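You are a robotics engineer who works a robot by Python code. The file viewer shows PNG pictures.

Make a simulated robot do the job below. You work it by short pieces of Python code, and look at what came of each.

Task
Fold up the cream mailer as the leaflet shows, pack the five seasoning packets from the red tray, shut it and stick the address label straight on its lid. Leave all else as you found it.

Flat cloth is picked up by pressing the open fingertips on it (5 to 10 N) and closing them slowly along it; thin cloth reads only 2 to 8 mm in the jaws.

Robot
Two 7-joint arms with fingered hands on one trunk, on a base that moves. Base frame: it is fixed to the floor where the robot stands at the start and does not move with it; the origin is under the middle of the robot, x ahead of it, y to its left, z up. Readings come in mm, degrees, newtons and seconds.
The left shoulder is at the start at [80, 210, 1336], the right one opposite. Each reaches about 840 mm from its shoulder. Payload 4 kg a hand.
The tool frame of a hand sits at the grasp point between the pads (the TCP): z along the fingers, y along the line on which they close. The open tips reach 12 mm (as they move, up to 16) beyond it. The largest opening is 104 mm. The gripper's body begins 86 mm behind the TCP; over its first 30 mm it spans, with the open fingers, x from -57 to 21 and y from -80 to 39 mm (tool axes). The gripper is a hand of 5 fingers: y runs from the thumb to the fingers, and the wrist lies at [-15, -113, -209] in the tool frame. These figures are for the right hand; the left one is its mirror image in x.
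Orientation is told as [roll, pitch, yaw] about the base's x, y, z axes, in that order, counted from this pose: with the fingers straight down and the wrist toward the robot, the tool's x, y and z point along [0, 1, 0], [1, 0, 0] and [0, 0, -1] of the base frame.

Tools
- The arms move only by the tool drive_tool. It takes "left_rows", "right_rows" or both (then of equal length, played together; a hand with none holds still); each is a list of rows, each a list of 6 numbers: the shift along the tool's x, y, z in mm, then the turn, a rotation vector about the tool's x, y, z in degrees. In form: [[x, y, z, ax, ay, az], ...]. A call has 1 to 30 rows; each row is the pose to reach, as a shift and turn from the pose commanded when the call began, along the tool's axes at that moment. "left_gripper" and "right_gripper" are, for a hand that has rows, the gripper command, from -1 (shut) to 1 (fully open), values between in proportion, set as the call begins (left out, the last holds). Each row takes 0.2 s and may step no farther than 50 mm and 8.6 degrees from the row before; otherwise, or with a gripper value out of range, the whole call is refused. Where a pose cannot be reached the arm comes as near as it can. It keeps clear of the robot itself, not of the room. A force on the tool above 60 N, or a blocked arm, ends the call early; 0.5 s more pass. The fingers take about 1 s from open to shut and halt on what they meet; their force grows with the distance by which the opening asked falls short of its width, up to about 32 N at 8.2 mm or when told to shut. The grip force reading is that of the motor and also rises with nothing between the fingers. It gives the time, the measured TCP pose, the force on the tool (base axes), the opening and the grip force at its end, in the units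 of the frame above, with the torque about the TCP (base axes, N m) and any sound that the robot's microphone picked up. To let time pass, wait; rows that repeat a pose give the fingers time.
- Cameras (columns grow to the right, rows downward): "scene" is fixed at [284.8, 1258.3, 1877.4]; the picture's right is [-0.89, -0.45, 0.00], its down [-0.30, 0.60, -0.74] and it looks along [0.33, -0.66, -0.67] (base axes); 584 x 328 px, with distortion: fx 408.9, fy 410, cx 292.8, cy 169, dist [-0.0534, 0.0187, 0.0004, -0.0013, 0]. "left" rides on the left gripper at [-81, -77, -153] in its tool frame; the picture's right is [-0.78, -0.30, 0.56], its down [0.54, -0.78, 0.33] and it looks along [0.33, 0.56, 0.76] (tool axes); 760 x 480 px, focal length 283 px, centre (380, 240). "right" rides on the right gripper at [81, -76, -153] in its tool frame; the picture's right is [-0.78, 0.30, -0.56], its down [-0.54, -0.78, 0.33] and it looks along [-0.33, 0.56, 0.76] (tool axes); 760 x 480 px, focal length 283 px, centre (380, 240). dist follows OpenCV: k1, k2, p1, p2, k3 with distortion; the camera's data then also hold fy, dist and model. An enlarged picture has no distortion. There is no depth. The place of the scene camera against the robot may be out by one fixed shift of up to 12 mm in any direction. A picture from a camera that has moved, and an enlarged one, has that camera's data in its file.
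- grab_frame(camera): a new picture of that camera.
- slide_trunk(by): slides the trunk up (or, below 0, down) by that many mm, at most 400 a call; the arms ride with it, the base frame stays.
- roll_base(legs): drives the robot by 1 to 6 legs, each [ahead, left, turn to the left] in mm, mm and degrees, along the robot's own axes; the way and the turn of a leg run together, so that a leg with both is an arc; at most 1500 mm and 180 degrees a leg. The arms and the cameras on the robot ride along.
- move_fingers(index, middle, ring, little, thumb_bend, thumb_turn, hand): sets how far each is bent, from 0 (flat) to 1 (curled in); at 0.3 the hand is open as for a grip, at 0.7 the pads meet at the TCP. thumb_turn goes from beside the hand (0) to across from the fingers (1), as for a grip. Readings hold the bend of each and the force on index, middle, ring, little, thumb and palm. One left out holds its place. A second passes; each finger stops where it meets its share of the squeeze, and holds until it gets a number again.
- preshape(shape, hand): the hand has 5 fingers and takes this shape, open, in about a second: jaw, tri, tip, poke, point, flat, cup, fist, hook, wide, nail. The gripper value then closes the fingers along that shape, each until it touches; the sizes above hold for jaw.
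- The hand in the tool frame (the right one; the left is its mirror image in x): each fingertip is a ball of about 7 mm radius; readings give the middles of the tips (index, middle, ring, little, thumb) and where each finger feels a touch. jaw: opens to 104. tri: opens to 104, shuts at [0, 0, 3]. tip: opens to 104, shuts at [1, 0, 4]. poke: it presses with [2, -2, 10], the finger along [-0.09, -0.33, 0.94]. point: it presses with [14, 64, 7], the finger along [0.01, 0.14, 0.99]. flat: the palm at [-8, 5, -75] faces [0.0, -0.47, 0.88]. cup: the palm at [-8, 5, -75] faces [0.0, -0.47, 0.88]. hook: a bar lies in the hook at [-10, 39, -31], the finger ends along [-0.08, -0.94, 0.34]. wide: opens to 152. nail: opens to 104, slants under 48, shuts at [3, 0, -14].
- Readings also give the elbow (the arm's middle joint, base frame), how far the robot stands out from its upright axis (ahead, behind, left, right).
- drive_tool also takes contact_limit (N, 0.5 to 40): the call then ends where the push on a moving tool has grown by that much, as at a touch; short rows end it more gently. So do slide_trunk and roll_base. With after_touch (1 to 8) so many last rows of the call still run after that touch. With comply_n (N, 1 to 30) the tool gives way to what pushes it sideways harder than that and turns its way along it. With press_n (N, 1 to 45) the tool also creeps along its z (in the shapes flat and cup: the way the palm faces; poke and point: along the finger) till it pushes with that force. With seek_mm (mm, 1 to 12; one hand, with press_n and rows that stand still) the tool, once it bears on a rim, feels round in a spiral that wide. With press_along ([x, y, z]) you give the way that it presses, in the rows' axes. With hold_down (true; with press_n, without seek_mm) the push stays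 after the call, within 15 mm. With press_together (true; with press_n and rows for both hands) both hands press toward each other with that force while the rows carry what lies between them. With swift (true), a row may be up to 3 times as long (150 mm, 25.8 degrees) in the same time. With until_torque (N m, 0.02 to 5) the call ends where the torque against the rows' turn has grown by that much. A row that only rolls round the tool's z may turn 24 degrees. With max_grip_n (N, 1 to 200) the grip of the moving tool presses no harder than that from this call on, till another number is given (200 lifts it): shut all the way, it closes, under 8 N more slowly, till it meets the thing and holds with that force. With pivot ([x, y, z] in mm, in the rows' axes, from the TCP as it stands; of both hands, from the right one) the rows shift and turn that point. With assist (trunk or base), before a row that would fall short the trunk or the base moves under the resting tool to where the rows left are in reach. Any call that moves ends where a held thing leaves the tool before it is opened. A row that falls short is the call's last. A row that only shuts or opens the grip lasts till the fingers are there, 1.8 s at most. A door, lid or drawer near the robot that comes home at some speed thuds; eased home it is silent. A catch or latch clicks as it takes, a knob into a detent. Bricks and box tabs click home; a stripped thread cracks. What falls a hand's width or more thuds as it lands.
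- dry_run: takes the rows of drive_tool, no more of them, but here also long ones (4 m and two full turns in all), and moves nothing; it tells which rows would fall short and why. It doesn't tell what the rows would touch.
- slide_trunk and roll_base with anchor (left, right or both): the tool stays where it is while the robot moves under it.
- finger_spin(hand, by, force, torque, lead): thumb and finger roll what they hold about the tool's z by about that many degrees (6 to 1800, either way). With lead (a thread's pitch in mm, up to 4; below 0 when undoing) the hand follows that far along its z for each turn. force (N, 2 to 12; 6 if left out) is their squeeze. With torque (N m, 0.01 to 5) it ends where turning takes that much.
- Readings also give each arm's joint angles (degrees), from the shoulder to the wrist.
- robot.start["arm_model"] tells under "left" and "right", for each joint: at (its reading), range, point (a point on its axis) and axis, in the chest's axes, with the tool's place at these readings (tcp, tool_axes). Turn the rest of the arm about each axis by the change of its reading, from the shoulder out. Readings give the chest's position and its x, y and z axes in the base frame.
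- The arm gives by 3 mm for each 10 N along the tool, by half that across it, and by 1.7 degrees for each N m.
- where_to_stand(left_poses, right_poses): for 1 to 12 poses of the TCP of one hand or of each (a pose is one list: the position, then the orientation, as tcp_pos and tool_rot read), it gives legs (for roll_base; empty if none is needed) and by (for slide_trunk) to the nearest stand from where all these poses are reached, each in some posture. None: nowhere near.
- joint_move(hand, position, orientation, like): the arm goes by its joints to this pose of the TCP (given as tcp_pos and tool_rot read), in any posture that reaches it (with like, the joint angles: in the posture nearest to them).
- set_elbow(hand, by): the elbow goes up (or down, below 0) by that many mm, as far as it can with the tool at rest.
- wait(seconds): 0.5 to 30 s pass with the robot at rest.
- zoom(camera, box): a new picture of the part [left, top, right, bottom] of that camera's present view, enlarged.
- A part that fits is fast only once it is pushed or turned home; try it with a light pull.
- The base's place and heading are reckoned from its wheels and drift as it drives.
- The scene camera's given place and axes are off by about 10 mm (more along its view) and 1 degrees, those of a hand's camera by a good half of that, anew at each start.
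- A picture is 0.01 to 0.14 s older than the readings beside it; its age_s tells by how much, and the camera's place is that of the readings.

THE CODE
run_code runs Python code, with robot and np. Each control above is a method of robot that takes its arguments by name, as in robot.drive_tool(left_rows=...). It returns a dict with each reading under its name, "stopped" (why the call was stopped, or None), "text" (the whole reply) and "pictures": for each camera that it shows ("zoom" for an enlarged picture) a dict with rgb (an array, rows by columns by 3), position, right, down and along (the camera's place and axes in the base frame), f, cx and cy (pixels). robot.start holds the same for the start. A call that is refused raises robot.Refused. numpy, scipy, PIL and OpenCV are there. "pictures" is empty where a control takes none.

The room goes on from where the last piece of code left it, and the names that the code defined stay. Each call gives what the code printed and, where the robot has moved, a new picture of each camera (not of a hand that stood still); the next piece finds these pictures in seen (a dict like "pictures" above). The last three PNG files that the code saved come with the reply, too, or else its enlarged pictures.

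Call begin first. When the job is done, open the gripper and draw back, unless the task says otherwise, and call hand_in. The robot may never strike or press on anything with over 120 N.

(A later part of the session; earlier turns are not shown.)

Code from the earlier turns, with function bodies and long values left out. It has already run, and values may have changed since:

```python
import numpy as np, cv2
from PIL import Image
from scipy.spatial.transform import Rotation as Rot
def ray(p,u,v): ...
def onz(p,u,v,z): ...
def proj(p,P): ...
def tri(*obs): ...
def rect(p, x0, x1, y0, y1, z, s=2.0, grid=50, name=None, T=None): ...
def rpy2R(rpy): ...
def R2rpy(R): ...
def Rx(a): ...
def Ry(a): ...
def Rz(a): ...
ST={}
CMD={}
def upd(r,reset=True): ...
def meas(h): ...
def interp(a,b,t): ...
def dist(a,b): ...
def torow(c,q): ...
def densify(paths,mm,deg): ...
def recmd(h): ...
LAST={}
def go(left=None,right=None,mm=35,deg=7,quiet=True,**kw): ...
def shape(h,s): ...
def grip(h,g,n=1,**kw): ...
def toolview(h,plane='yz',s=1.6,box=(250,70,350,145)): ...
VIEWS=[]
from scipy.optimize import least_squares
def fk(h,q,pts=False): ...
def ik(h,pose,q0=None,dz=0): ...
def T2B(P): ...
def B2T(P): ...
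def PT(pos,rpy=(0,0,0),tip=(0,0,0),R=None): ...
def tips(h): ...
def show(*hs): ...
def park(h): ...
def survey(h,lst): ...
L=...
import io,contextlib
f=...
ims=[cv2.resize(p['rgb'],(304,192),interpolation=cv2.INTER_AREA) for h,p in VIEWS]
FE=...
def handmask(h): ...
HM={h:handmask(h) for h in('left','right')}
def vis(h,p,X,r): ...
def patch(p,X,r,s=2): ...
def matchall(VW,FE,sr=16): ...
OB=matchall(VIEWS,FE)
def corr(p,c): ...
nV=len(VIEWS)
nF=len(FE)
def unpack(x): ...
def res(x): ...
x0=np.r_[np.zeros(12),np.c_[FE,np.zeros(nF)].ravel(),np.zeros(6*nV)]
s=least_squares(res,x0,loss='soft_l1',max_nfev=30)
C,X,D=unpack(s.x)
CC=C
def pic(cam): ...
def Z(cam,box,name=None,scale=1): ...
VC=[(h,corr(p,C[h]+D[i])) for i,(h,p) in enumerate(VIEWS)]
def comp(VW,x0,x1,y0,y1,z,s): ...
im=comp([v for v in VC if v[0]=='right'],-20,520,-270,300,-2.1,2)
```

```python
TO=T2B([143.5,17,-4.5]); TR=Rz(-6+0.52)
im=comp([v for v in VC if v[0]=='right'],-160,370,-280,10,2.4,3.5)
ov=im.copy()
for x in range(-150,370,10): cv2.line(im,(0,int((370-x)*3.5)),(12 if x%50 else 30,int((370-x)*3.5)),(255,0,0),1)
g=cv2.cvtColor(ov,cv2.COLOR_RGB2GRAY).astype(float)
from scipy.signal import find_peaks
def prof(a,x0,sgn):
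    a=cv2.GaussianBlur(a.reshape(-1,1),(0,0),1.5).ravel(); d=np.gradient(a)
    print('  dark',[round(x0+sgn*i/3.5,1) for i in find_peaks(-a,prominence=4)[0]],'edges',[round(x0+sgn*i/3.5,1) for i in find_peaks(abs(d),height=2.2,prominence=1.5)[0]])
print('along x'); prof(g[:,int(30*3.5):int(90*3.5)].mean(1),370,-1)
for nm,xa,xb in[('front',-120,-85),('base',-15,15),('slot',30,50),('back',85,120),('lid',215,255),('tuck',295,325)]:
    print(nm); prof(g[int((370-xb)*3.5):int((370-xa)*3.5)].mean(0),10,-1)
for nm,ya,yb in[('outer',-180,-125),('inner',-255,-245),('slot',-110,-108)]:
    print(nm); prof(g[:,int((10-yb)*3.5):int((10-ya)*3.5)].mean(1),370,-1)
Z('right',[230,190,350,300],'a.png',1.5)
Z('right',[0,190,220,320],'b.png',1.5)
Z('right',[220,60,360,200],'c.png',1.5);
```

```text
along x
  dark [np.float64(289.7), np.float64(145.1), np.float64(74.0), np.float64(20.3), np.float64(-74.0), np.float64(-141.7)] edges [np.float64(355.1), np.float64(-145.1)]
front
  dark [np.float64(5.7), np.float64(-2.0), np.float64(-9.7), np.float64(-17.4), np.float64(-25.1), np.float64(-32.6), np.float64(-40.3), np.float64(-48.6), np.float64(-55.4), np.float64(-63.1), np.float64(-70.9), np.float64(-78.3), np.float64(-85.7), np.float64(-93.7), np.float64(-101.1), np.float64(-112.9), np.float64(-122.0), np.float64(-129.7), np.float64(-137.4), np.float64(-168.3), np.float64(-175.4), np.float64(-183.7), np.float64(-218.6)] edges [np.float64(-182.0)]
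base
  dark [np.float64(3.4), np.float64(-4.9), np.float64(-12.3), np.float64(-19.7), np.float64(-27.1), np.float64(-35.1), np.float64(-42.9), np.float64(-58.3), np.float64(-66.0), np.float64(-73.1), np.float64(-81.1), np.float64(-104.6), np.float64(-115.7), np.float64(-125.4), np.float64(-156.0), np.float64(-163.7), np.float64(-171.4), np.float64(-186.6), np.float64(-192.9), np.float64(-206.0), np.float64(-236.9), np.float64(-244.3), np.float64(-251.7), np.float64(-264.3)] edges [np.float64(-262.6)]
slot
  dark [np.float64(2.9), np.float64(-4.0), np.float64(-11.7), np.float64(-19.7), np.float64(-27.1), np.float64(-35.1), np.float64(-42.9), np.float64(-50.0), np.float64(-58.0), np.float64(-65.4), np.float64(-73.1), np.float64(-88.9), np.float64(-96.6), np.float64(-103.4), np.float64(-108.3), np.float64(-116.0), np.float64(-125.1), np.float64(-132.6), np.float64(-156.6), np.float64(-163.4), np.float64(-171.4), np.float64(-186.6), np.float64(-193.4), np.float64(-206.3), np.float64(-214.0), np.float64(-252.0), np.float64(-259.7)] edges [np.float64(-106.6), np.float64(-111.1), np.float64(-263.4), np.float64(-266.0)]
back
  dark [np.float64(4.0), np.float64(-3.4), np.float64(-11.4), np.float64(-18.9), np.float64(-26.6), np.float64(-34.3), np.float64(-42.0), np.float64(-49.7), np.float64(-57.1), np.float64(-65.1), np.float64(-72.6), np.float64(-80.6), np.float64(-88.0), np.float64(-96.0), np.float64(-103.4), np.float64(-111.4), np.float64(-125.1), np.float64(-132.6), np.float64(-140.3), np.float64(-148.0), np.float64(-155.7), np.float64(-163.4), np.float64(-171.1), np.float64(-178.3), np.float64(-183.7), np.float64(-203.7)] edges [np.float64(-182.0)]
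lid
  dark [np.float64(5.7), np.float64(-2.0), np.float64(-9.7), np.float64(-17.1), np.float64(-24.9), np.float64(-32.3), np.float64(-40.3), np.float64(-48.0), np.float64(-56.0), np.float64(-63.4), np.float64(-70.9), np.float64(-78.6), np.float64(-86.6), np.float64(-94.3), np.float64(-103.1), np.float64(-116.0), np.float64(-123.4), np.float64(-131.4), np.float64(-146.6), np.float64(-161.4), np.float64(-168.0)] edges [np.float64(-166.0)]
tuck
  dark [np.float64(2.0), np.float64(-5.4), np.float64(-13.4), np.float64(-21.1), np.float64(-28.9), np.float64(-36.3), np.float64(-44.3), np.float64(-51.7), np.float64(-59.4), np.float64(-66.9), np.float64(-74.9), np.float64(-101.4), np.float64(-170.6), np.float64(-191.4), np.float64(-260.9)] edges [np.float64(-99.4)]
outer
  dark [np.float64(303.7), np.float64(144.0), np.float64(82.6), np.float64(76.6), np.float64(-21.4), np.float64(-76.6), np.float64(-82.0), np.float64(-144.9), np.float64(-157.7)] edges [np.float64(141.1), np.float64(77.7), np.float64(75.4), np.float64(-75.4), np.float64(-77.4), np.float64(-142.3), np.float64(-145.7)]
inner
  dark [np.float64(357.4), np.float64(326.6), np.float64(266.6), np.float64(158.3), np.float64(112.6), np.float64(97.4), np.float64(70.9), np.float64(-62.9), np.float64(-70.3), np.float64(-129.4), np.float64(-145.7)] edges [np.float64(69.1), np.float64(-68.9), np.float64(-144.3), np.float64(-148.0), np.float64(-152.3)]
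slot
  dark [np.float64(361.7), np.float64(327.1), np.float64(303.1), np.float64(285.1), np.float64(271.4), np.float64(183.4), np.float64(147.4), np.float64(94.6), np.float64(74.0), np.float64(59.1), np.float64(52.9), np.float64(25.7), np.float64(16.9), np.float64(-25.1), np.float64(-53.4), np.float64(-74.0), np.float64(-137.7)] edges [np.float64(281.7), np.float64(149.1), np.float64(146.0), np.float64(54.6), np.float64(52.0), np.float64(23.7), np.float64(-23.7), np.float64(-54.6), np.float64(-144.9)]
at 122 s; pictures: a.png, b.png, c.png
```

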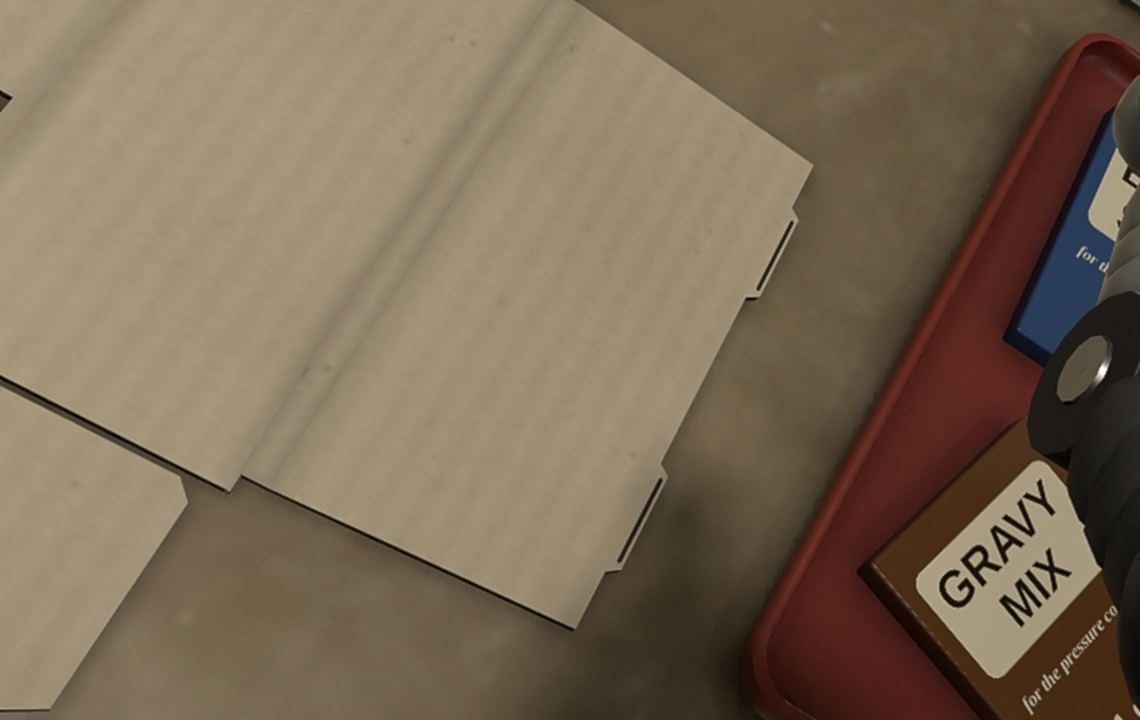

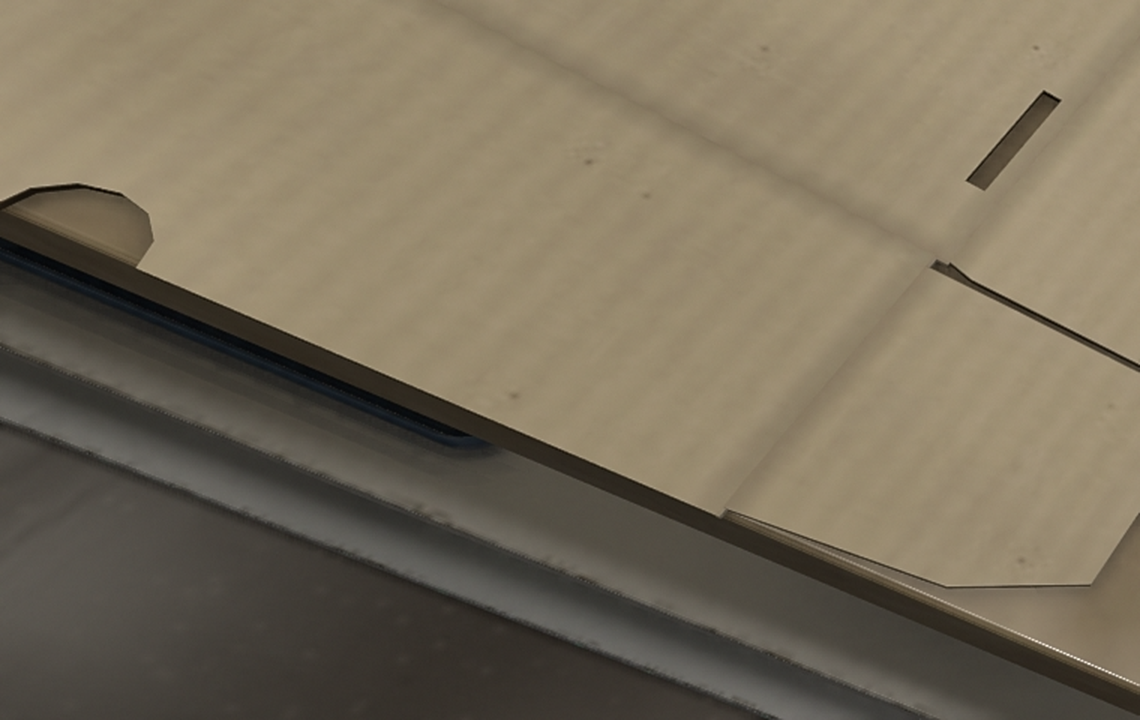

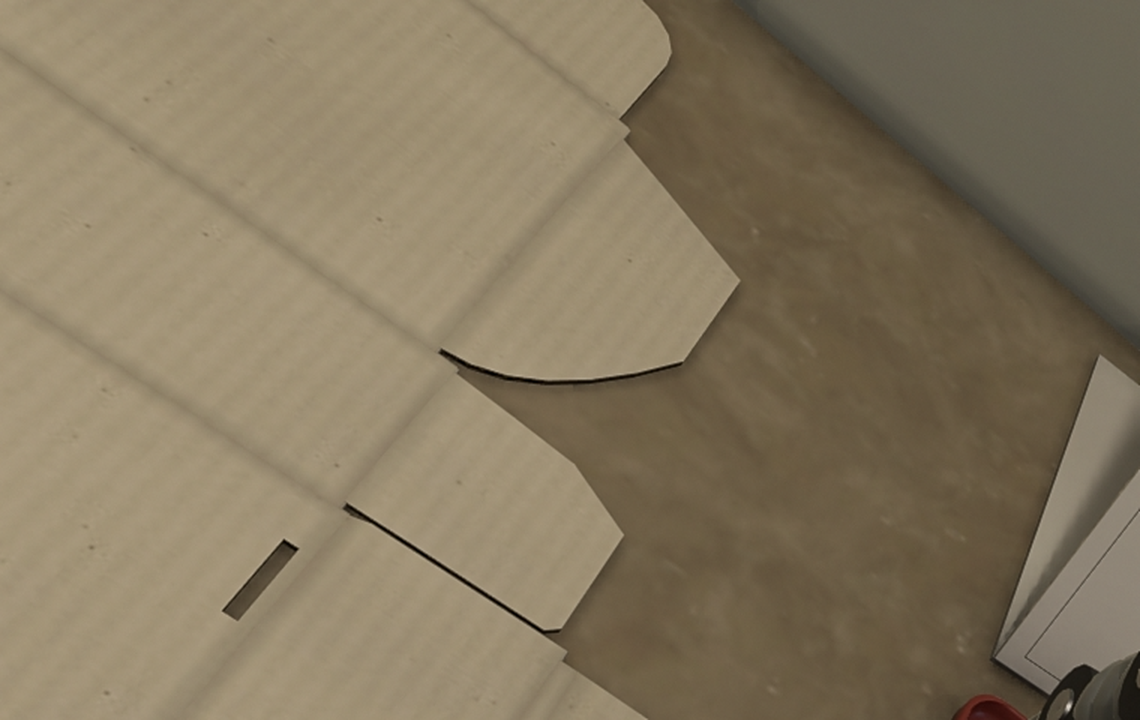

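```python
np.set_printoptions(precision=1,suppress=True,linewidth=160,legacy='1.25')
# box model: panel -> (parent, hinge point, hinge axis (positive = valley fold), outline in flat coords)
def mkbox():
    B={}
    B['base']=(None,None,None,[(-74,-115.5),(74,-115.5),(74,115.5),(-74,115.5)])
    B['F']=('base',(-74,0),(0,1),[(-74,-112.5),(-145,-112.5),(-145,-10),(-135,0),(-145,10),(-145,112.5),(-74,112.5)])
    B['B']=('base',(74,0),(0,-1),[(74,-111.5),(145,-111.5),(145,111.5),(74,111.5)])
    B['lid']=('B',(145,0),(0,-1),[(145,-103.5),(289.7,-103.5),(289.7,103.5),(145,103.5)])
    B['tuck']=('lid',(289.7,0),(0,-1),[(289.7,-99.5),(337,-99.5),(350,-94),(355,-81),(355,81),(350,94),(337,99.5),(289.7,99.5)])
    for n,s in(('L',1),('R',-1)):
        m=lambda l:[(x,y*s) for x,y in l]
        B['eF'+n]=('F',(0,112.5*s),(s,0),m([(-77.5,112.5),(-77.5,178),(-81,182),(-127,182),(-140,158),(-143,112.5)]))
        B['eB'+n]=('B',(0,111.5*s),(s,0),m([(77.5,111.5),(77.5,178),(81,182),(127,182),(140,158),(143,111.5)]))
        B['S'+n]=('base',(0,115.5*s),(s,0),m([(-75.4,115.5),(-75.4,186.6),(75.4,186.6),(75.4,115.5)]))
        B['T'+n]=('S'+n,(0,186.6*s),(s,0),m([(-72,186.6),(-72,193),(72,193),(72,186.6)]))
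        B['I'+n]=('T'+n,(0,193*s),(s,0),m([(-72,193),(-68.5,262.6),(-54,262.6),(-52,266),(-26,266),(-24,262.6),(24,262.6),(26,266),(52,266),(54,262.6),(68.5,262.6),(72,193)]))
        B['D'+n]=('lid',(0,103.5*s),(s,0),m([(147,103.5),(149,116),(160,131),(183,151),(208,166),(261,166),(283,103.5)]))
    return B
BOX=mkbox(); TH=1.5
BX={k:0. for k in BOX if k!='base'}; BX.update(x=0.,y=0.,yaw=0.,z=0.,tilt=0.)
def frames(bx):
    Fm={'base':(Rz(bx['yaw'])@Ry(bx['tilt']),np.array([bx['x'],bx['y'],TH+bx['z']]))}
    for k,(par,c,a,_) in BOX.items():
        if par is None: continue
        R,t=Fm[par]; c=np.array([*c,0.]); Ri=Rot.from_rotvec(np.array([*a,0.])*np.radians(bx[k])).as_matrix()
        Fm[k]=(R@Ri,R@(c-Ri@c)+t)
    return Fm
def bpt(k,P,bx=None,**ch):
    b=dict(BX if bx is None else bx); b.update(ch); R,t=frames(b)[k]; return np.array(P,float)@R.T+t
def outlines(bx):
    Fm=frames(bx); O={k:np.c_[np.array(v[3]),np.zeros(len(v[3]))]@Fm[k][0].T+Fm[k][1] for k,v in BOX.items()}
    for i,(sx,sy) in enumerate([(1,1),(1,-1),(-1,1),(-1,-1)]):
        O['slot%d'%i]=np.array([(23.7*sx,106.6*sy,0),(54.6*sx,106.6*sy,0),(54.6*sx,111.1*sy,0),(23.7*sx,111.1*sy,0)])@Fm['base'][0].T+Fm['base'][1]
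    return O
def overlay(p,bx=None,name=None,s=1.5,extra=None):
    im=cv2.resize(p['rgb'],None,fx=s,fy=s,interpolation=cv2.INTER_CUBIC); ov=im.copy()
    for k,P in outlines(BX if bx is None else bx).items():
        Q=T2B(P)
        if ((Q-p['position'])@p['along']<15).any(): continue
        uv=(proj(p,Q)+.5)*s-.5; cv2.polylines(ov,[(uv*16).astype(np.int32)],True,(0,255,255) if k[0] not in 'eD' else (255,0,255),1,cv2.LINE_AA,4)
    if extra is not None:
        for u,v in (proj(p,T2B(extra))+.5)*s-.5: cv2.circle(ov,(int(u),int(v)),3,(255,0,0),1)
    im=cv2.addWeighted(im,0.4,ov,0.6,0)
    if name: Image.fromarray(im).save(name)
    return im
_go=go
def go(*a,**k):
    with contextlib.redirect_stdout(io.StringIO()) as f: r=_go(*a,**k)
    for l in f.getvalue().split('\n'):
        l=' | '.join(x for x in l.replace('>>','').split(' | ') if 'joints allow' not in x).strip()
        if l: print('  >>',l)
    return r
def shift(h,d,rot=None):
    p,R=CMD[h]; return (p+TR@np.array(d,float),R)
shape('left','jaw')
pose=PT([10,30,40],[0,0,-70]); print(ik('left',pose))
go(left=[PT([-20,100,150],[0,0,-40]),pose]); show('left')
go(left=PT([10,30,0],[0,0,-70]),mm=2,contact_limit=3); show('left')
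overlay(pic('right'),None,'a.png');
```

```text
(array([ 22.3,  36. , -48.2,  65.4,  55.4, -67.8, -54.8]), 0.00629845093478228)
  >> !off left [4.3 0.6]
left tcp [12.8 28.3 37.2] rpy [  0.1   0.5 -69.7] F [ 0.2  0.6 -0.7] ff [0.0, 0.0, 0.1, 0.1, 0.1, 0.0] w 97.0 
    tips [[27.4, -29.4, 33.8], [43.7, -23.2, 32.5], [58.6, -17.7, 37.1], [72.0, -7.7, 54.6], [-7.5, 83.7, 35.9]] q [26.3, 39.2, -58.3, 65.5, 60.4, -63.9, -51.8]
  >> stopped in row 16 (left hand): the force on the tool changed by as much as was asked; the commanded pose now lies on the row's line, as far along as the tool got
left tcp [ 9.1 29.3 13.9] rpy [  0.1  -0.3 -70.1] F [-0.6  0.3  2.3] ff [0.1, 2.3, 0.0, 0.1, 0.0, 0.0] w 97.7 
    tips [[23.3, -28.6, 11.3], [39.7, -22.5, 10.0], [54.5, -17.1, 14.7], [68.0, -6.9, 32.1], [-10.8, 84.7, 11.8]] q [25.9, 37.3, -57.7, 62.3, 61.2, -61.2, -56.1]
at 130 s; pictures: scene, left, a.png
```

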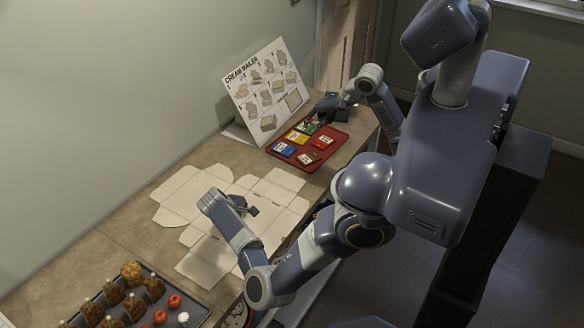

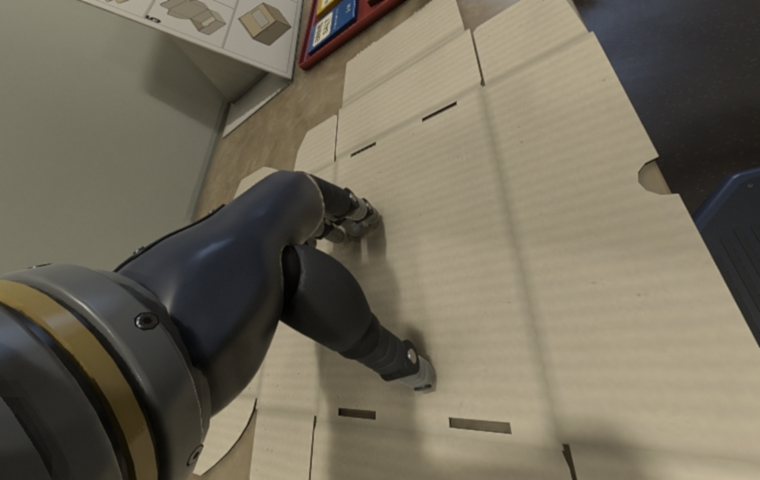

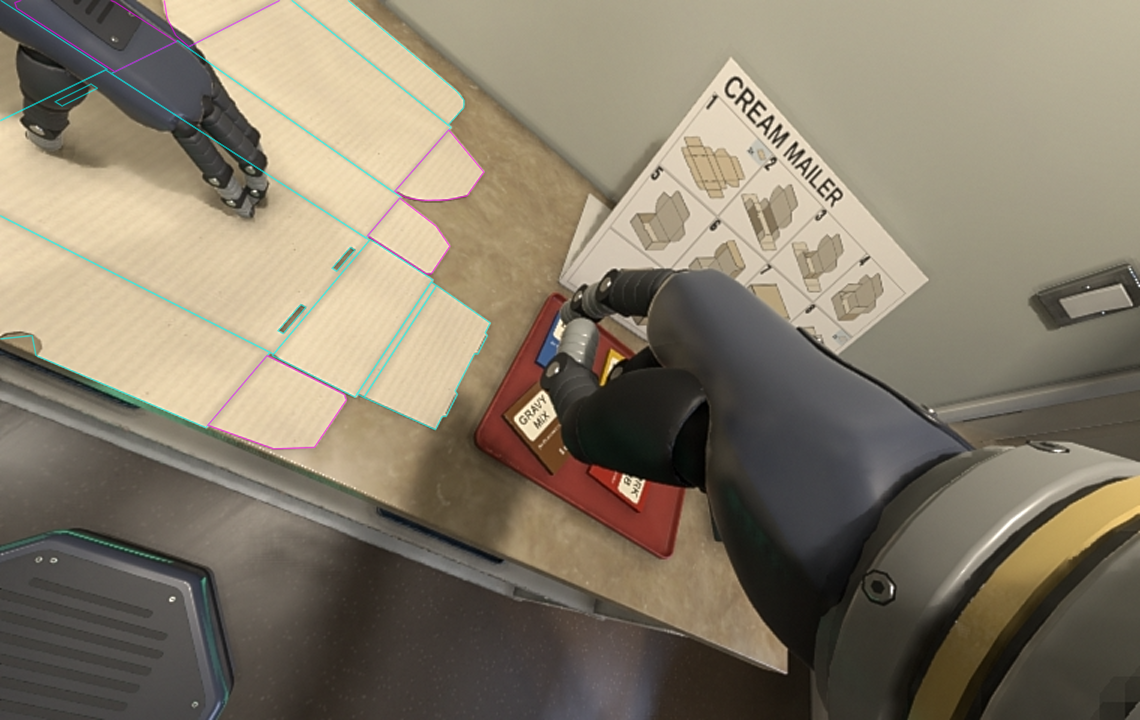

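```python
import re
TO=TO+[0,0,1.2]
def defl(h):
    p,R=meas(h); F=np.array(ST[h+'_wrist_force'])
    return p-R@((R.T@F)*np.array([.15,.15,.3])) if np.linalg.norm(F)>2.5 else p
def go(left=None,right=None,mm=30,deg=6,hold=0,**kw):
    paths={}
    for h,v in(('left',left),('right',right)):
        if v is not None: paths[h]=[v] if isinstance(v,tuple) else list(v)
    P=densify(paths,mm,deg); hs=list(P)
    for h in hs: P[h]+= [P[h][-1]]*hold
    n=len(P[hs[0]]); i=0; nch=int(np.ceil(n/30)); per=int(np.ceil(n/nch))
    while i<n:
        a={h+'_rows':[torow(CMD[h],q) for q in P[h][i:i+per]] for h in hs}
        r=upd(robot.drive_tool(**a,**kw)); LAST['r']=r
        for h in hs:
            seg=[CMD[h]]+P[h][i:i+per]; tgt=seg[-1]; e=dist(meas(h),tgt)
            if r['stopped']:
                if 'on the row' in r['text']:
                    m=(meas(h)[0],meas(h)[1]); c=[interp(seg[j],seg[j+1],t) for j in range(len(seg)-1) for t in np.linspace(0,1,11)]
                    CMD[h]=min(c,key=lambda q:np.hypot(dist(q,m)[0],2*dist(q,m)[1]))
                else: recmd(h)
            elif 'comply_n' in kw or e[0]>12 or e[1]>6: recmd(h); print('  !!resync',h,np.round(e,1))
            elif 'press_n' in kw:
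                d=tgt[1]@np.array(kw.get('press_along',[0,0,1.]),float); d/=np.linalg.norm(d); CMD[h]=(tgt[0]+d*((defl(h)-tgt[0])@d),tgt[1])
            else:
                CMD[h]=tgt
                if e[0]>4 or e[1]>2: print('  !off',h,np.round(e,1))
        extra=[l for l in r['text'].split('\n') if 'joints allow' not in l and not any(l.startswith(s) for s in('time_s','left_','right_','trunk travel','robot x','stands out','chest'))]
        if extra: print('  >>',' | '.join(extra)[:400])
        if r['stopped']: break
        i+=per
    return r
def sync(*hs):
    upd(robot.wait(seconds=0.5))
    for h in hs:
        e=dist(meas(h),CMD[h])
        if e[0]>1.5 or e[1]>0.7: print('  sync',h,np.round(e,1)); recmd(h)
sync('right')
go(left=shift('left',[0,0,-3]),mm=1,hold=2); show('left')
go(left=shift('left',[-18,0,0]),mm=3,hold=2); show('left')
b=dict(BX,x=-18); overlay(pic('left'),b,'a.png');overlay(pic('right'),b,'b.png');
```

```text
left tcp [ 8.8 30.5 10.6] rpy [  0.2  -0.8 -70. ] F [-1.1  0.5  5.9] ff [0.1, 5.6, 0.0, 0.1, 0.1, 0.0] w 101.9 
    tips [[23.2, -27.4, 8.5], [39.6, -21.3, 7.3], [54.4, -15.8, 11.9], [67.7, -5.5, 29.3], [-11.1, 85.9, 8.0]] q [25.9, 37.2, -57.5, 61.8, 61.8, -60.8, -57.0]
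left tcp [-6.8 28.5 12.2] rpy [  0.3  -0.9 -69.7] F [ 1.5 -0.5  6.9] ff [0.1, 5.6, 0.1, 0.0, 0.1, 0.0] w 102.2 
    tips [[7.8, -29.4, 10.2], [23.5, -24.8, 9.0], [39.0, -17.6, 13.7], [52.2, -7.2, 31.1], [-26.7, 85.2, 9.2]] q [28.9, 34.0, -58.8, 66.8, 58.6, -61.7, -55.1]
at 134 s; pictures: scene, left, a.png, b.png
```

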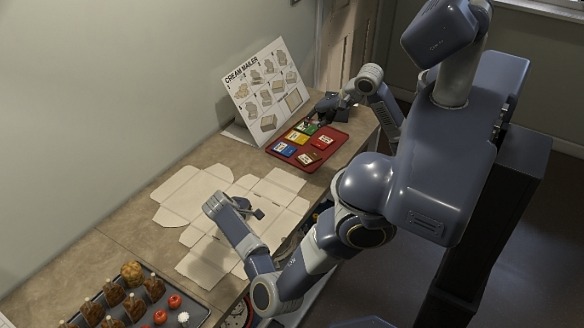

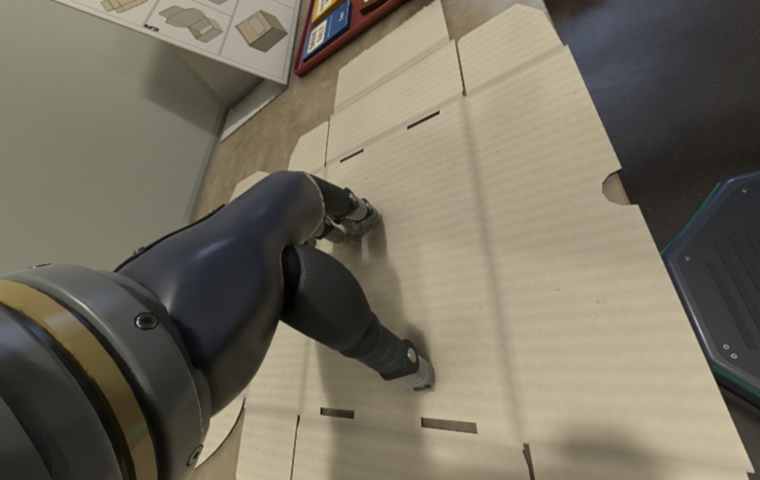

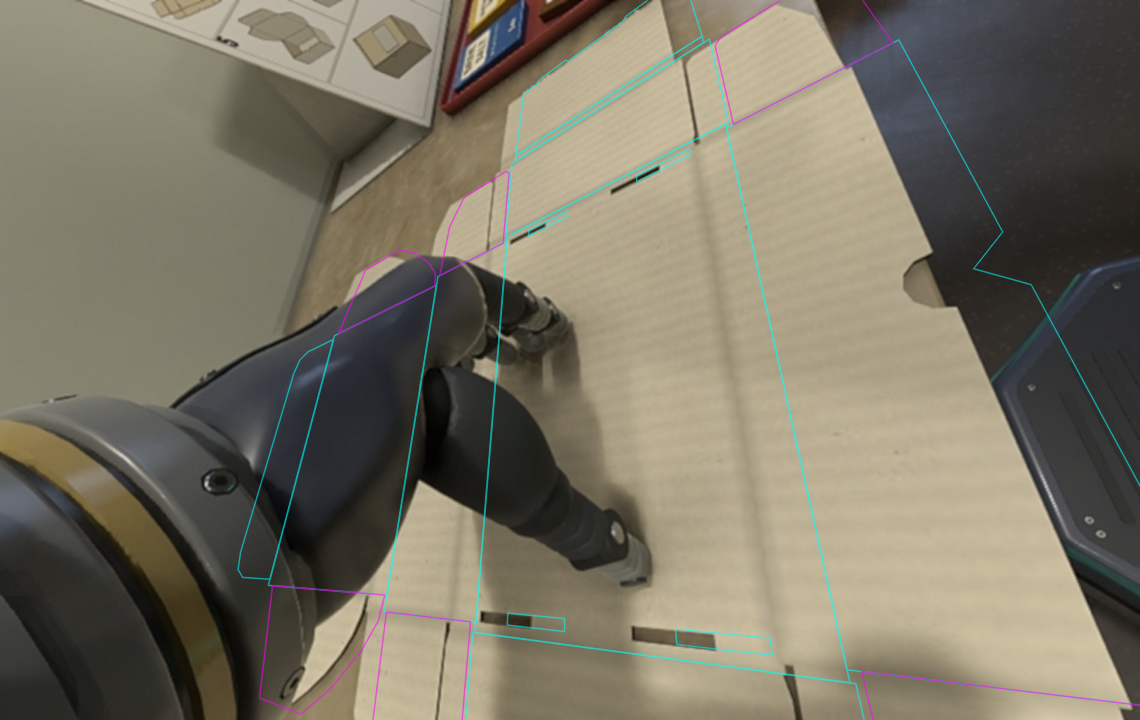

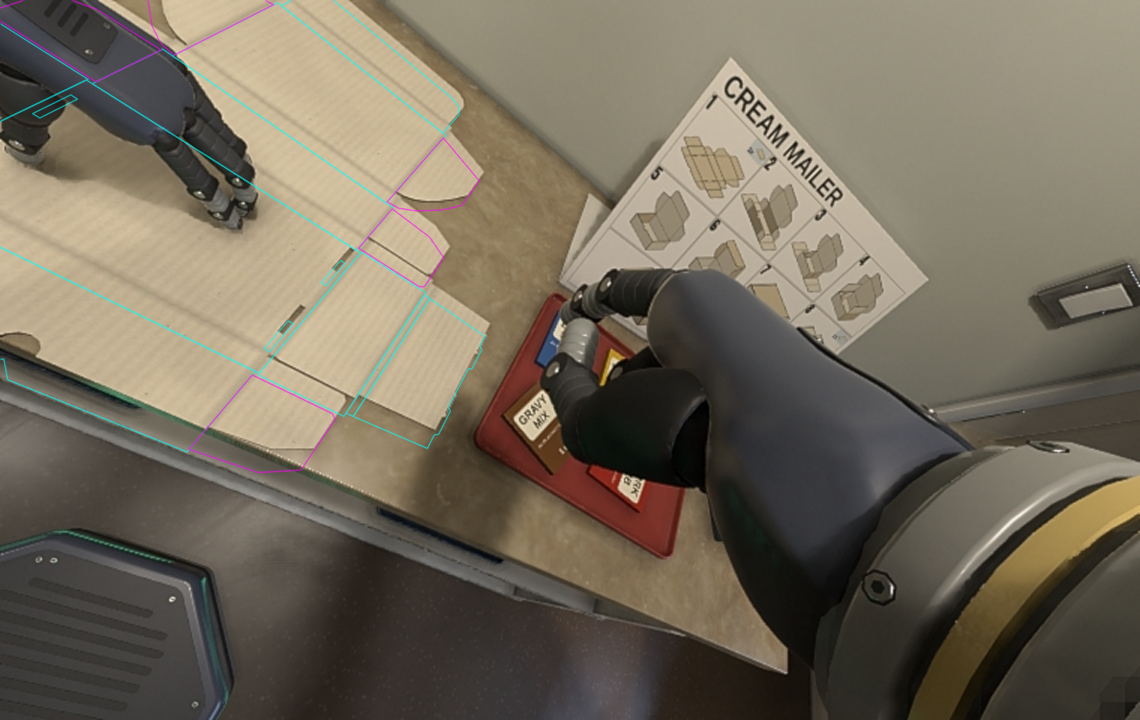

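```python
go(left=shift('left',[0,0,30]),mm=10)
shape('left','wide'); upd(robot.wait(seconds=0.7)); print(ST['left_fingertips'])
print(LAST['r']['text'][:10])
ft=np.array(ST['left_fingertips'])
go(left=PT([10,0,10],[0,0,-80]),hold=1); show('left')
Z('right',[0,20,240,170],'a.png',1.5);
```

```text
[[-5.8, 81.7, -14.4], [11.2, 81.8, -13.2], [27.8, 84.0, -16.9], [45.1, 75.9, -36.7], [-0.2, -84.6, -14.6]]
time_s: 13
left tcp [9.7 0.8 7.6] rpy [ -0.2   0.1 -79.8] F [ 0.5 -0.4  0. ] ff [0.1, 0.0, 0.0, 0.0, 0.0, 0.1] w 151.4 
    tips [[18.5, -80.6, 21.9], [35.2, -77.7, 20.6], [51.9, -77.0, 24.3], [67.6, -66.0, 44.0], [-5.4, 84.0, 22.3]] q [17.7, 41.7, -56.1, 54.1, 67.2, -62.9, -64.9]
at 138 s; pictures: scene, left, a.png
```

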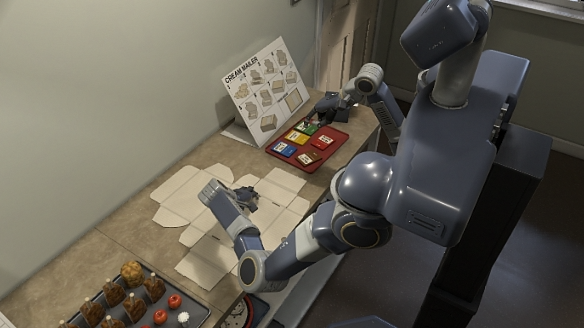

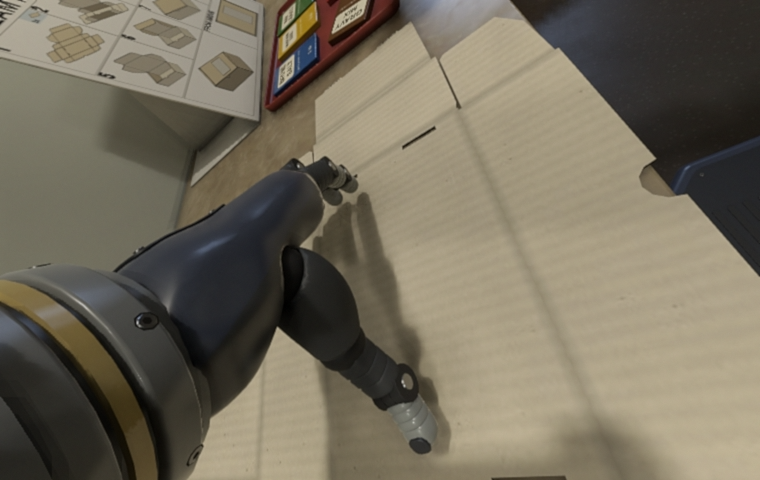

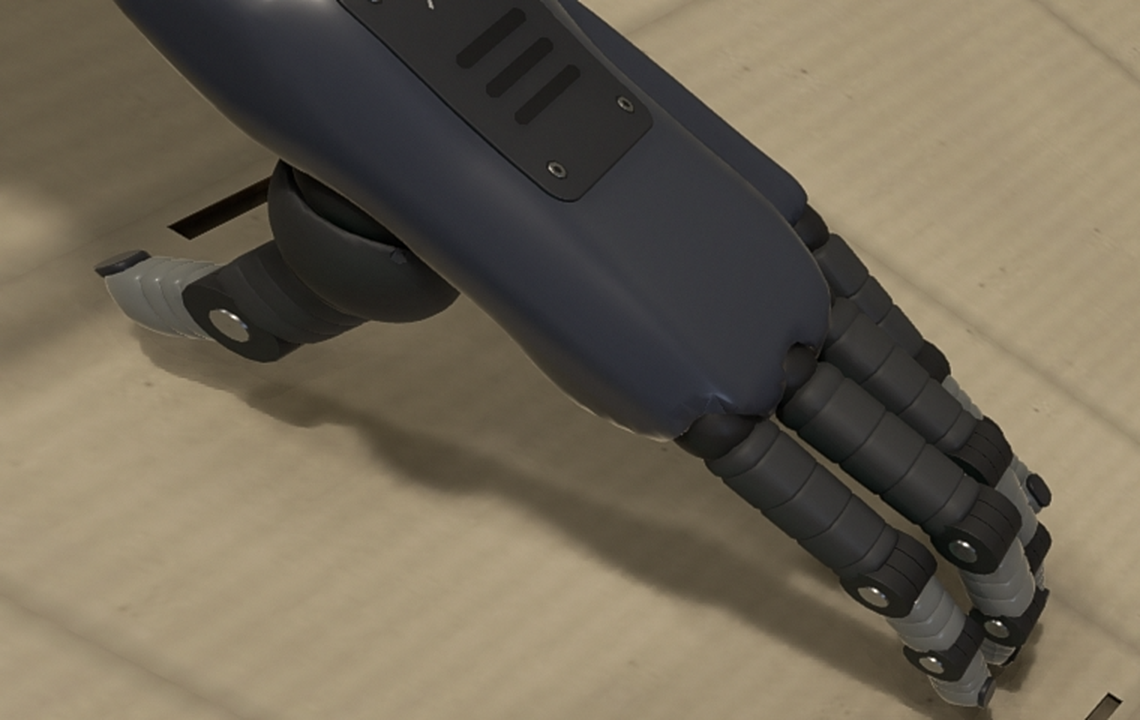

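```python
go(left=shift('left',[0,0,-25]),mm=2,contact_limit=5); show('left')
go(left=shift('left',[0,0,-1.5]),mm=1,hold=2); show('left')
go(left=shift('left',[-20,0,0]),mm=3,hold=2); show('left')
b=dict(BX,x=-18); overlay(pic('left'),b,'a.png');
```

```text
>> stopped in row 11 (left hand): the force on the tool changed by as much as was asked; the commanded pose now lies on the row's line, as far along as the tool got
left tcp [11.2 -0.7 -5. ] rpy [ -0.3  -0.4 -79.6] F [0.3 1.  3.2] ff [0.0, 2.5, 0.1, 0.0, 0.1, 0.0] w 151.2 
    tips [[20.3, -82.0, 10.0], [36.6, -79.9, 8.4], [53.8, -78.2, 12.3], [69.4, -67.0, 32.0], [-4.1, 81.9, 10.7]] q [16.7, 41.0, -55.2, 51.2, 68.1, -61.2, -67.5]
left tcp [ 9.6  0.1 -6.4] rpy [ -0.2  -0.5 -79.6] F [-0.2  0.6  3.4] ff [0.1, 3.5, 0.1, 0.0, 0.5, 0.0] w 151.4 
    tips [[18.7, -81.2, 8.7], [35.2, -80.4, 8.6], [52.2, -77.3, 11.1], [67.7, -66.1, 30.8], [-5.5, 83.0, 7.5]] q [16.8, 40.8, -55.2, 51.3, 68.1, -61.2, -67.7]
left tcp [-9.1  0.5 -5.9] rpy [ -0.2  -0.6 -79.7] F [ 1.3 -0.5  5.4] ff [0.0, 4.0, 0.0, 0.0, 0.7, 0.0] w 151.4 
    tips [[-0.2, -80.7, 9.4], [16.8, -79.1, 8.8], [33.3, -77.0, 11.8], [48.9, -65.7, 31.4], [-24.1, 83.4, 7.8]] q [20.1, 37.5, -56.5, 57.1, 65.1, -62.0, -65.6]
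at 144 s; pictures: scene, left, a.png
```

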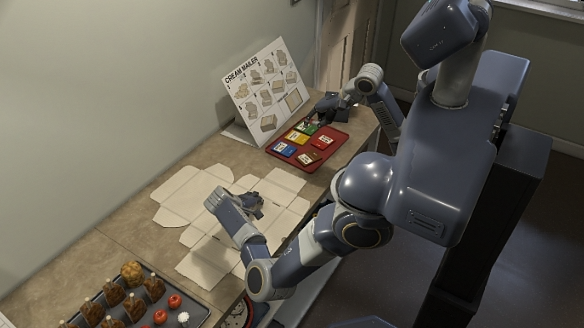

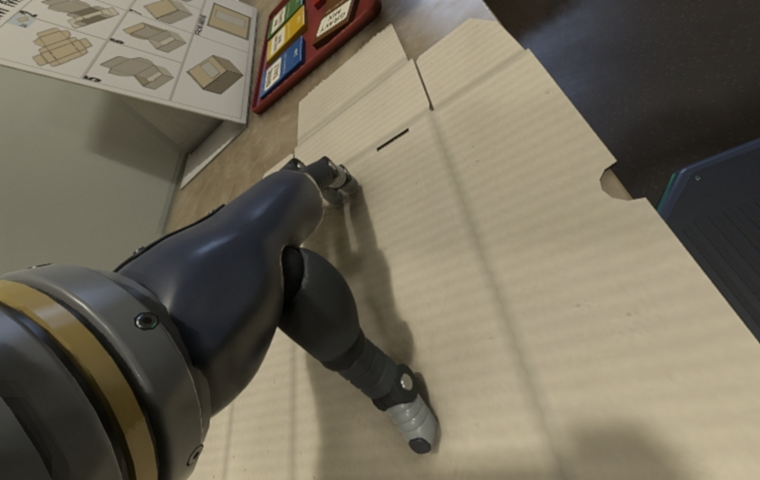

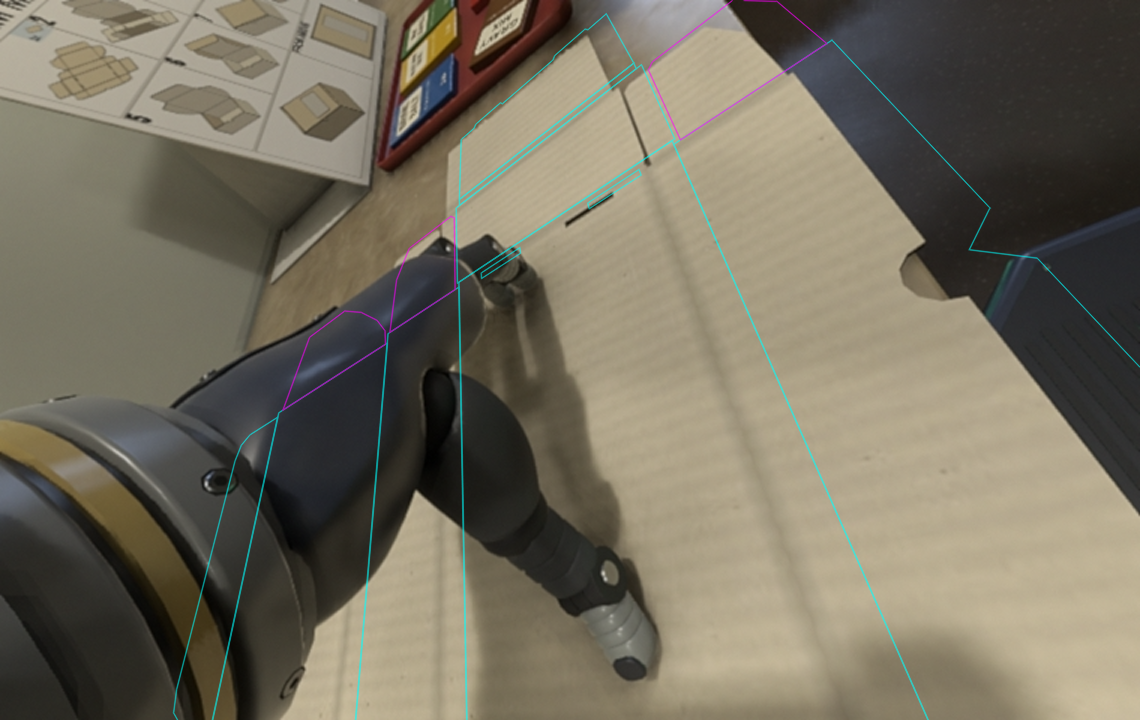

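```python
r=upd(robot.wait(seconds=0.5)); print(r['text'])
Z('right',[120,100,220,165],'a.png',1.2)
for i in range(3):
    go(left=shift('left',[3,0,0]),mm=3,hold=2); print(np.array(ST['left_wrist_force'])@TR,ST['left_finger forces'],B2T(ST['left_tcp_pos']))
```

```text
time_s: 144.0
left_tcp_pos: [800.4, 566.3, 855.8]
left_tool_rot: [-0.2, -0.6, -85.2]
left_wrist_force: [1.5, 0.1, 4.8]
left_mean force: [2.06, 0.09, 4.94]
left_torque: [-0.3, -0.03, 0.07]
left_width: 151.4
left_gripper_force: 0.1
left_shape: wide
left_bend: [0.14, 0.16, 0.13, 0.0, 0.0, 1.0]
left_finger forces: [0.1, 4.1, 0.0, 0.1, 0.8, 0.1]
left_fingertips: [[-5.8, 81.7, -14.4], [11.2, 83.1, -13.9], [27.8, 84.0, -16.9], [45.1, 75.9, -36.7], [0.0, -84.1, -14.6]]
left_touch: [-, [10.1, 86.6, -6.4], -, -, [0.0, -83.5, -7.7]]
left_joint angles: [20.1, 37.5, -56.5, 57.1, 65.1, -62.0, -65.6]
left_elbow: [554.0, 845.3, 1093.5]
right_tcp_pos: [661.6, 311.1, 1107.0]
right_tool_rot: [0.1, 0.1, -5.9]
right_wrist_force: [0.0, -0.3, 0.4]
right_mean force: [0.1, -0.15, -0.12]
right_torque: [0.01, -0.02, 0.04]
right_width: 0.2
right_gripper_force: 0.1
right_shape: point
right_bend: [0.29, 1.0, 1.0, 1.0, 0.98, 0.88]
right_finger forces: [0.1, 0.0, 0.0, 0.0, 0.1, 0.0]
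right_fingertips: [[14.5, 62.0, -0.2], [-9.5, -7.0, -58.0], [-24.6, -10.4, -62.5], [-37.1, -9.8, -67.1], [16.7, 30.5, -26.4]]
right_joint angles: [52.2, 25.4, -45.7, 131.8, 21.2, -109.7, 11.2]
right_elbow: [396.2, 266.0, 1059.1]
trunk travel left (down, up): [-712.0, 128.0]
robot x, y, heading: [287.4, 585.2, -5.8]
stands out: [580.0, 270.0, 360.0, 372.0]
chest position: [290.2, 584.0, 1336.8]
chest axes: [[0.9948, -0.1023, -0.002], [0.1023, 0.9948, 0.0003], [0.002, -0.0005, 1.0]]
[-2.1  0.4  6.8] [0.0, 4.9, 0.1, 0.1, 1.5, 0.1] [-6.7  0.7 -5. ]
[-1.1  0.9  5.7] [0.1, 4.4, 0.1, 0.1, 0.6, 0.0] [-4.5  0.3 -5.9]
[-1.7 -0.9  4.1] [0.0, 3.6, 0.0, 0.1, 0.8, 0.0] [-1.7  0.2 -5.8]
at 147 s; pictures: scene, left, a.png
```

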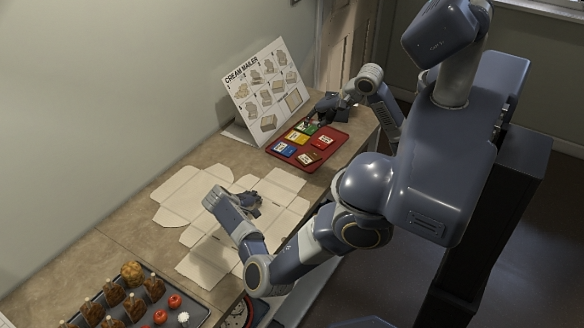

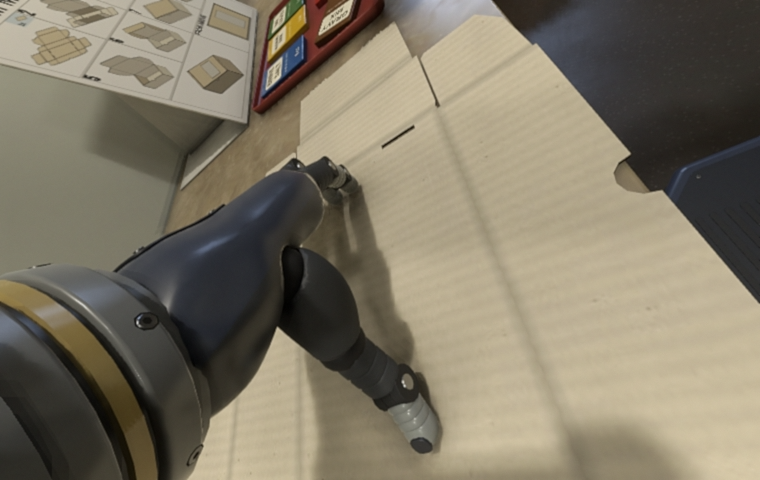

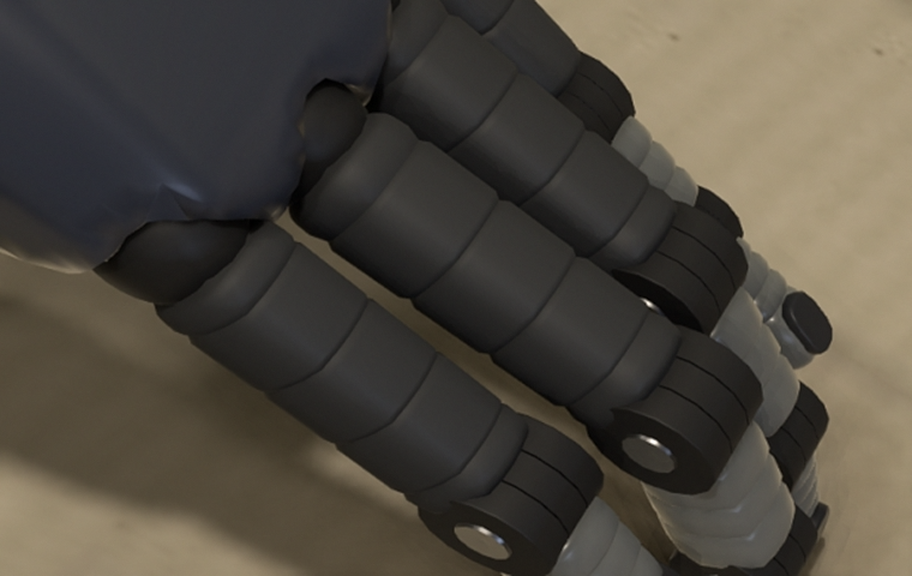

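```python
def fing(h,**k): 
    r=upd(robot.move_fingers(hand=h,**k)); return r
def touch(h):
    l=[x for x in LAST['r']['text'].split('\n') if x.startswith(h+'_touch')]
    return l[0] if l else None
_upd=upd
def upd(r):
    LAST['r']=r
    for h in('left','right'): ST.pop(h+'_touch',None); ST.pop(h+'_mean force',None)
    return _upd(r)
def show(*hs):
    for h in hs or('left','right'):
        p,R=meas(h); F=np.array(ST.get(h+'_mean force',ST[h+'_wrist_force']))
        print(h,'tcp',B2T(p),'rpy',R2rpy(TR.T@R),'F',F@TR,'ff',ST[h+'_finger forces'],'w',ST[h+'_width'],'\n    tips',tips(h).round(1).tolist(),'q',np.round(ST[h+'_joint angles']))
        t=ST.get(h+'_touch')
        if t is not None:
            for i,c in enumerate(t):
                if isinstance(c,(list,tuple,np.ndarray)) and len(c)==3: print('    touch',i,'T',B2T(p+R@np.array(c)),'rel tip(tool)',np.array(c)-ST[h+'_fingertips'][min(i,4)])
go(left=shift('left',[0,0,25]),mm=10)
fing('left',index=0,middle=0,ring=0,little=0); upd(robot.wait(seconds=1)); print(ST['left_fingertips'])
ft=np.array(ST['left_fingertips']); d=ft[1]-ft[4]; a=np.degrees(np.arctan2(-d[2],d[1])); print(a)
Rl=rpy2R([0,0,-85])@Rx(a)
mid=(ft[1]+ft[4])/2
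go(left=PT([20,0,20],R=Rl,tip=mid),hold=1); show('left')
go(left=shift('left',[0,0,-20]),mm=2,contact_limit=5); go(left=shift('left',[0,0,-1]),mm=1,hold=2); show('left'); print(ST.get('left_touch'))
```

```text
[[-12.2, 95.2, -25.1], [11.2, 106.4, -19.8], [32.8, 99.2, -25.1], [53.8, 77.2, -37.6], [-0.3, -83.8, -15.1]]
1.415538233448119
left tcp [13.4 10.9  1.8] rpy [ -0.1   1.6 -84.9] F [ 0.7 -0.3  0.4] ff [0.0, 0.0, 0.0, 0.1, 0.0, 0.1] w 165.8 
    tips [[9.8, -85.6, 24.3], [34.1, -94.6, 18.6], [55.0, -85.6, 24.1], [74.0, -62.2, 37.1], [5.8, 93.9, 19.2]] q [ 16.  44. -55.  49.  69. -66. -72.]
  >> stopped in row 9 (left hand): the force on the tool changed by as much as was asked; the commanded pose now lies on the row's line, as far along as the tool got
left tcp [ 14.2  11.6 -10.5] rpy [ -0.2   1.6 -84.8] F [-0.2 -0.2  3.4] ff [0.0, 0.8, 0.1, 0.1, 2.1, 0.0] w 165.7 
    tips [[10.8, -85.0, 12.0], [34.9, -94.5, 6.7], [55.9, -84.9, 11.7], [75.1, -59.5, 23.9], [6.9, 94.5, 7.7]] q [ 15.  43. -54.  46.  69. -64. -74.]
    touch 1 T [ 34.8 -94.6  -0.3] rel tip(tool) [-0.1  0.3  7. ]
    touch 4 T [ 6.8 95.4  0.7] rel tip(tool) [ 0.  -0.7  7.1]
[None, [10.9, 107.3, -13.2], None, None, [0.2, -84.4, -8.8]]
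at 154 s; pictures: scene, left
```

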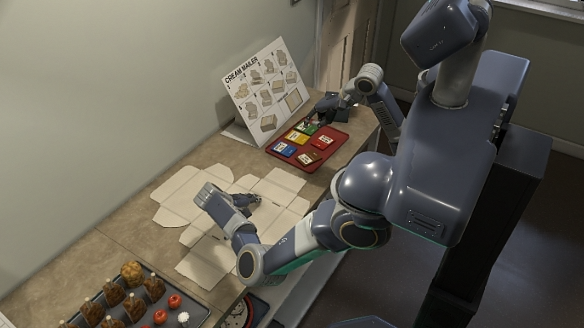

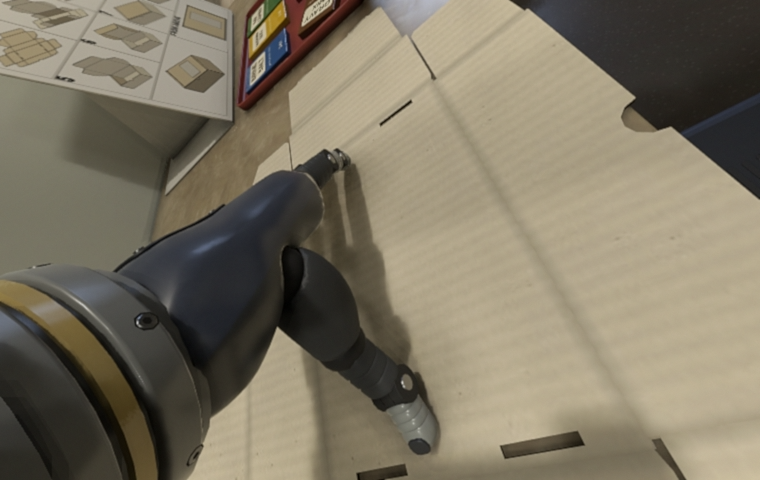

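```python
go(left=shift('left',[0,0,-2]),mm=1,hold=2); show('left')
go(left=shift('left',[-21,0,0]),mm=3,hold=2); show('left')
b=dict(BX,x=-18); overlay(pic('left'),b,'a.png');
```

```text
!off left [4.2 0.2]
left tcp [ 15.2   9.9 -10. ] rpy [  0.    1.2 -84.9] F [ 0.3 -0.5  6.7] ff [0.0, 4.4, 0.1, 0.0, 2.9, 0.0] w 165.9 
    tips [[11.6, -86.5, 13.1], [36.0, -94.4, 5.9], [56.7, -86.5, 13.0], [75.5, -62.6, 25.1], [8.1, 92.9, 7.6]] q [ 15.  43. -54.  46.  70. -64. -74.]
    touch 1 T [ 35.9 -94.4   0.6] rel tip(tool) [-0.1  0.1  5.3]
    touch 4 T [ 8.5 93.6  1. ] rel tip(tool) [ 0.5 -0.5  6.7]
  >> stopped in row 9 (left hand): the held thing left the tool; the commanded pose is now the measured one
left tcp [ -6.   11.1 -10.8] rpy [  0.    2.1 -85.1] F [ 1.4 -0.2  4.6] ff [0.0, 2.4, 0.1, 0.0, 0.7, 0.0] w 165.7 
    tips [[-10.0, -85.7, 10.8], [14.6, -95.1, 6.5], [34.1, -84.0, 9.9], [53.6, -64.0, 23.7], [-12.2, 94.1, 7.7]] q [ 18.  40. -56.  53.  66. -65. -71.]
    touch 1 T [ 14.3 -94.7  -0.8] rel tip(tool) [-0.3 -0.1  7.3]
    touch 4 T [-11.9  94.8  -0.1] rel tip(tool) [ 0.3 -0.4  7.8]
at 158 s; pictures: scene, left, a.png
```

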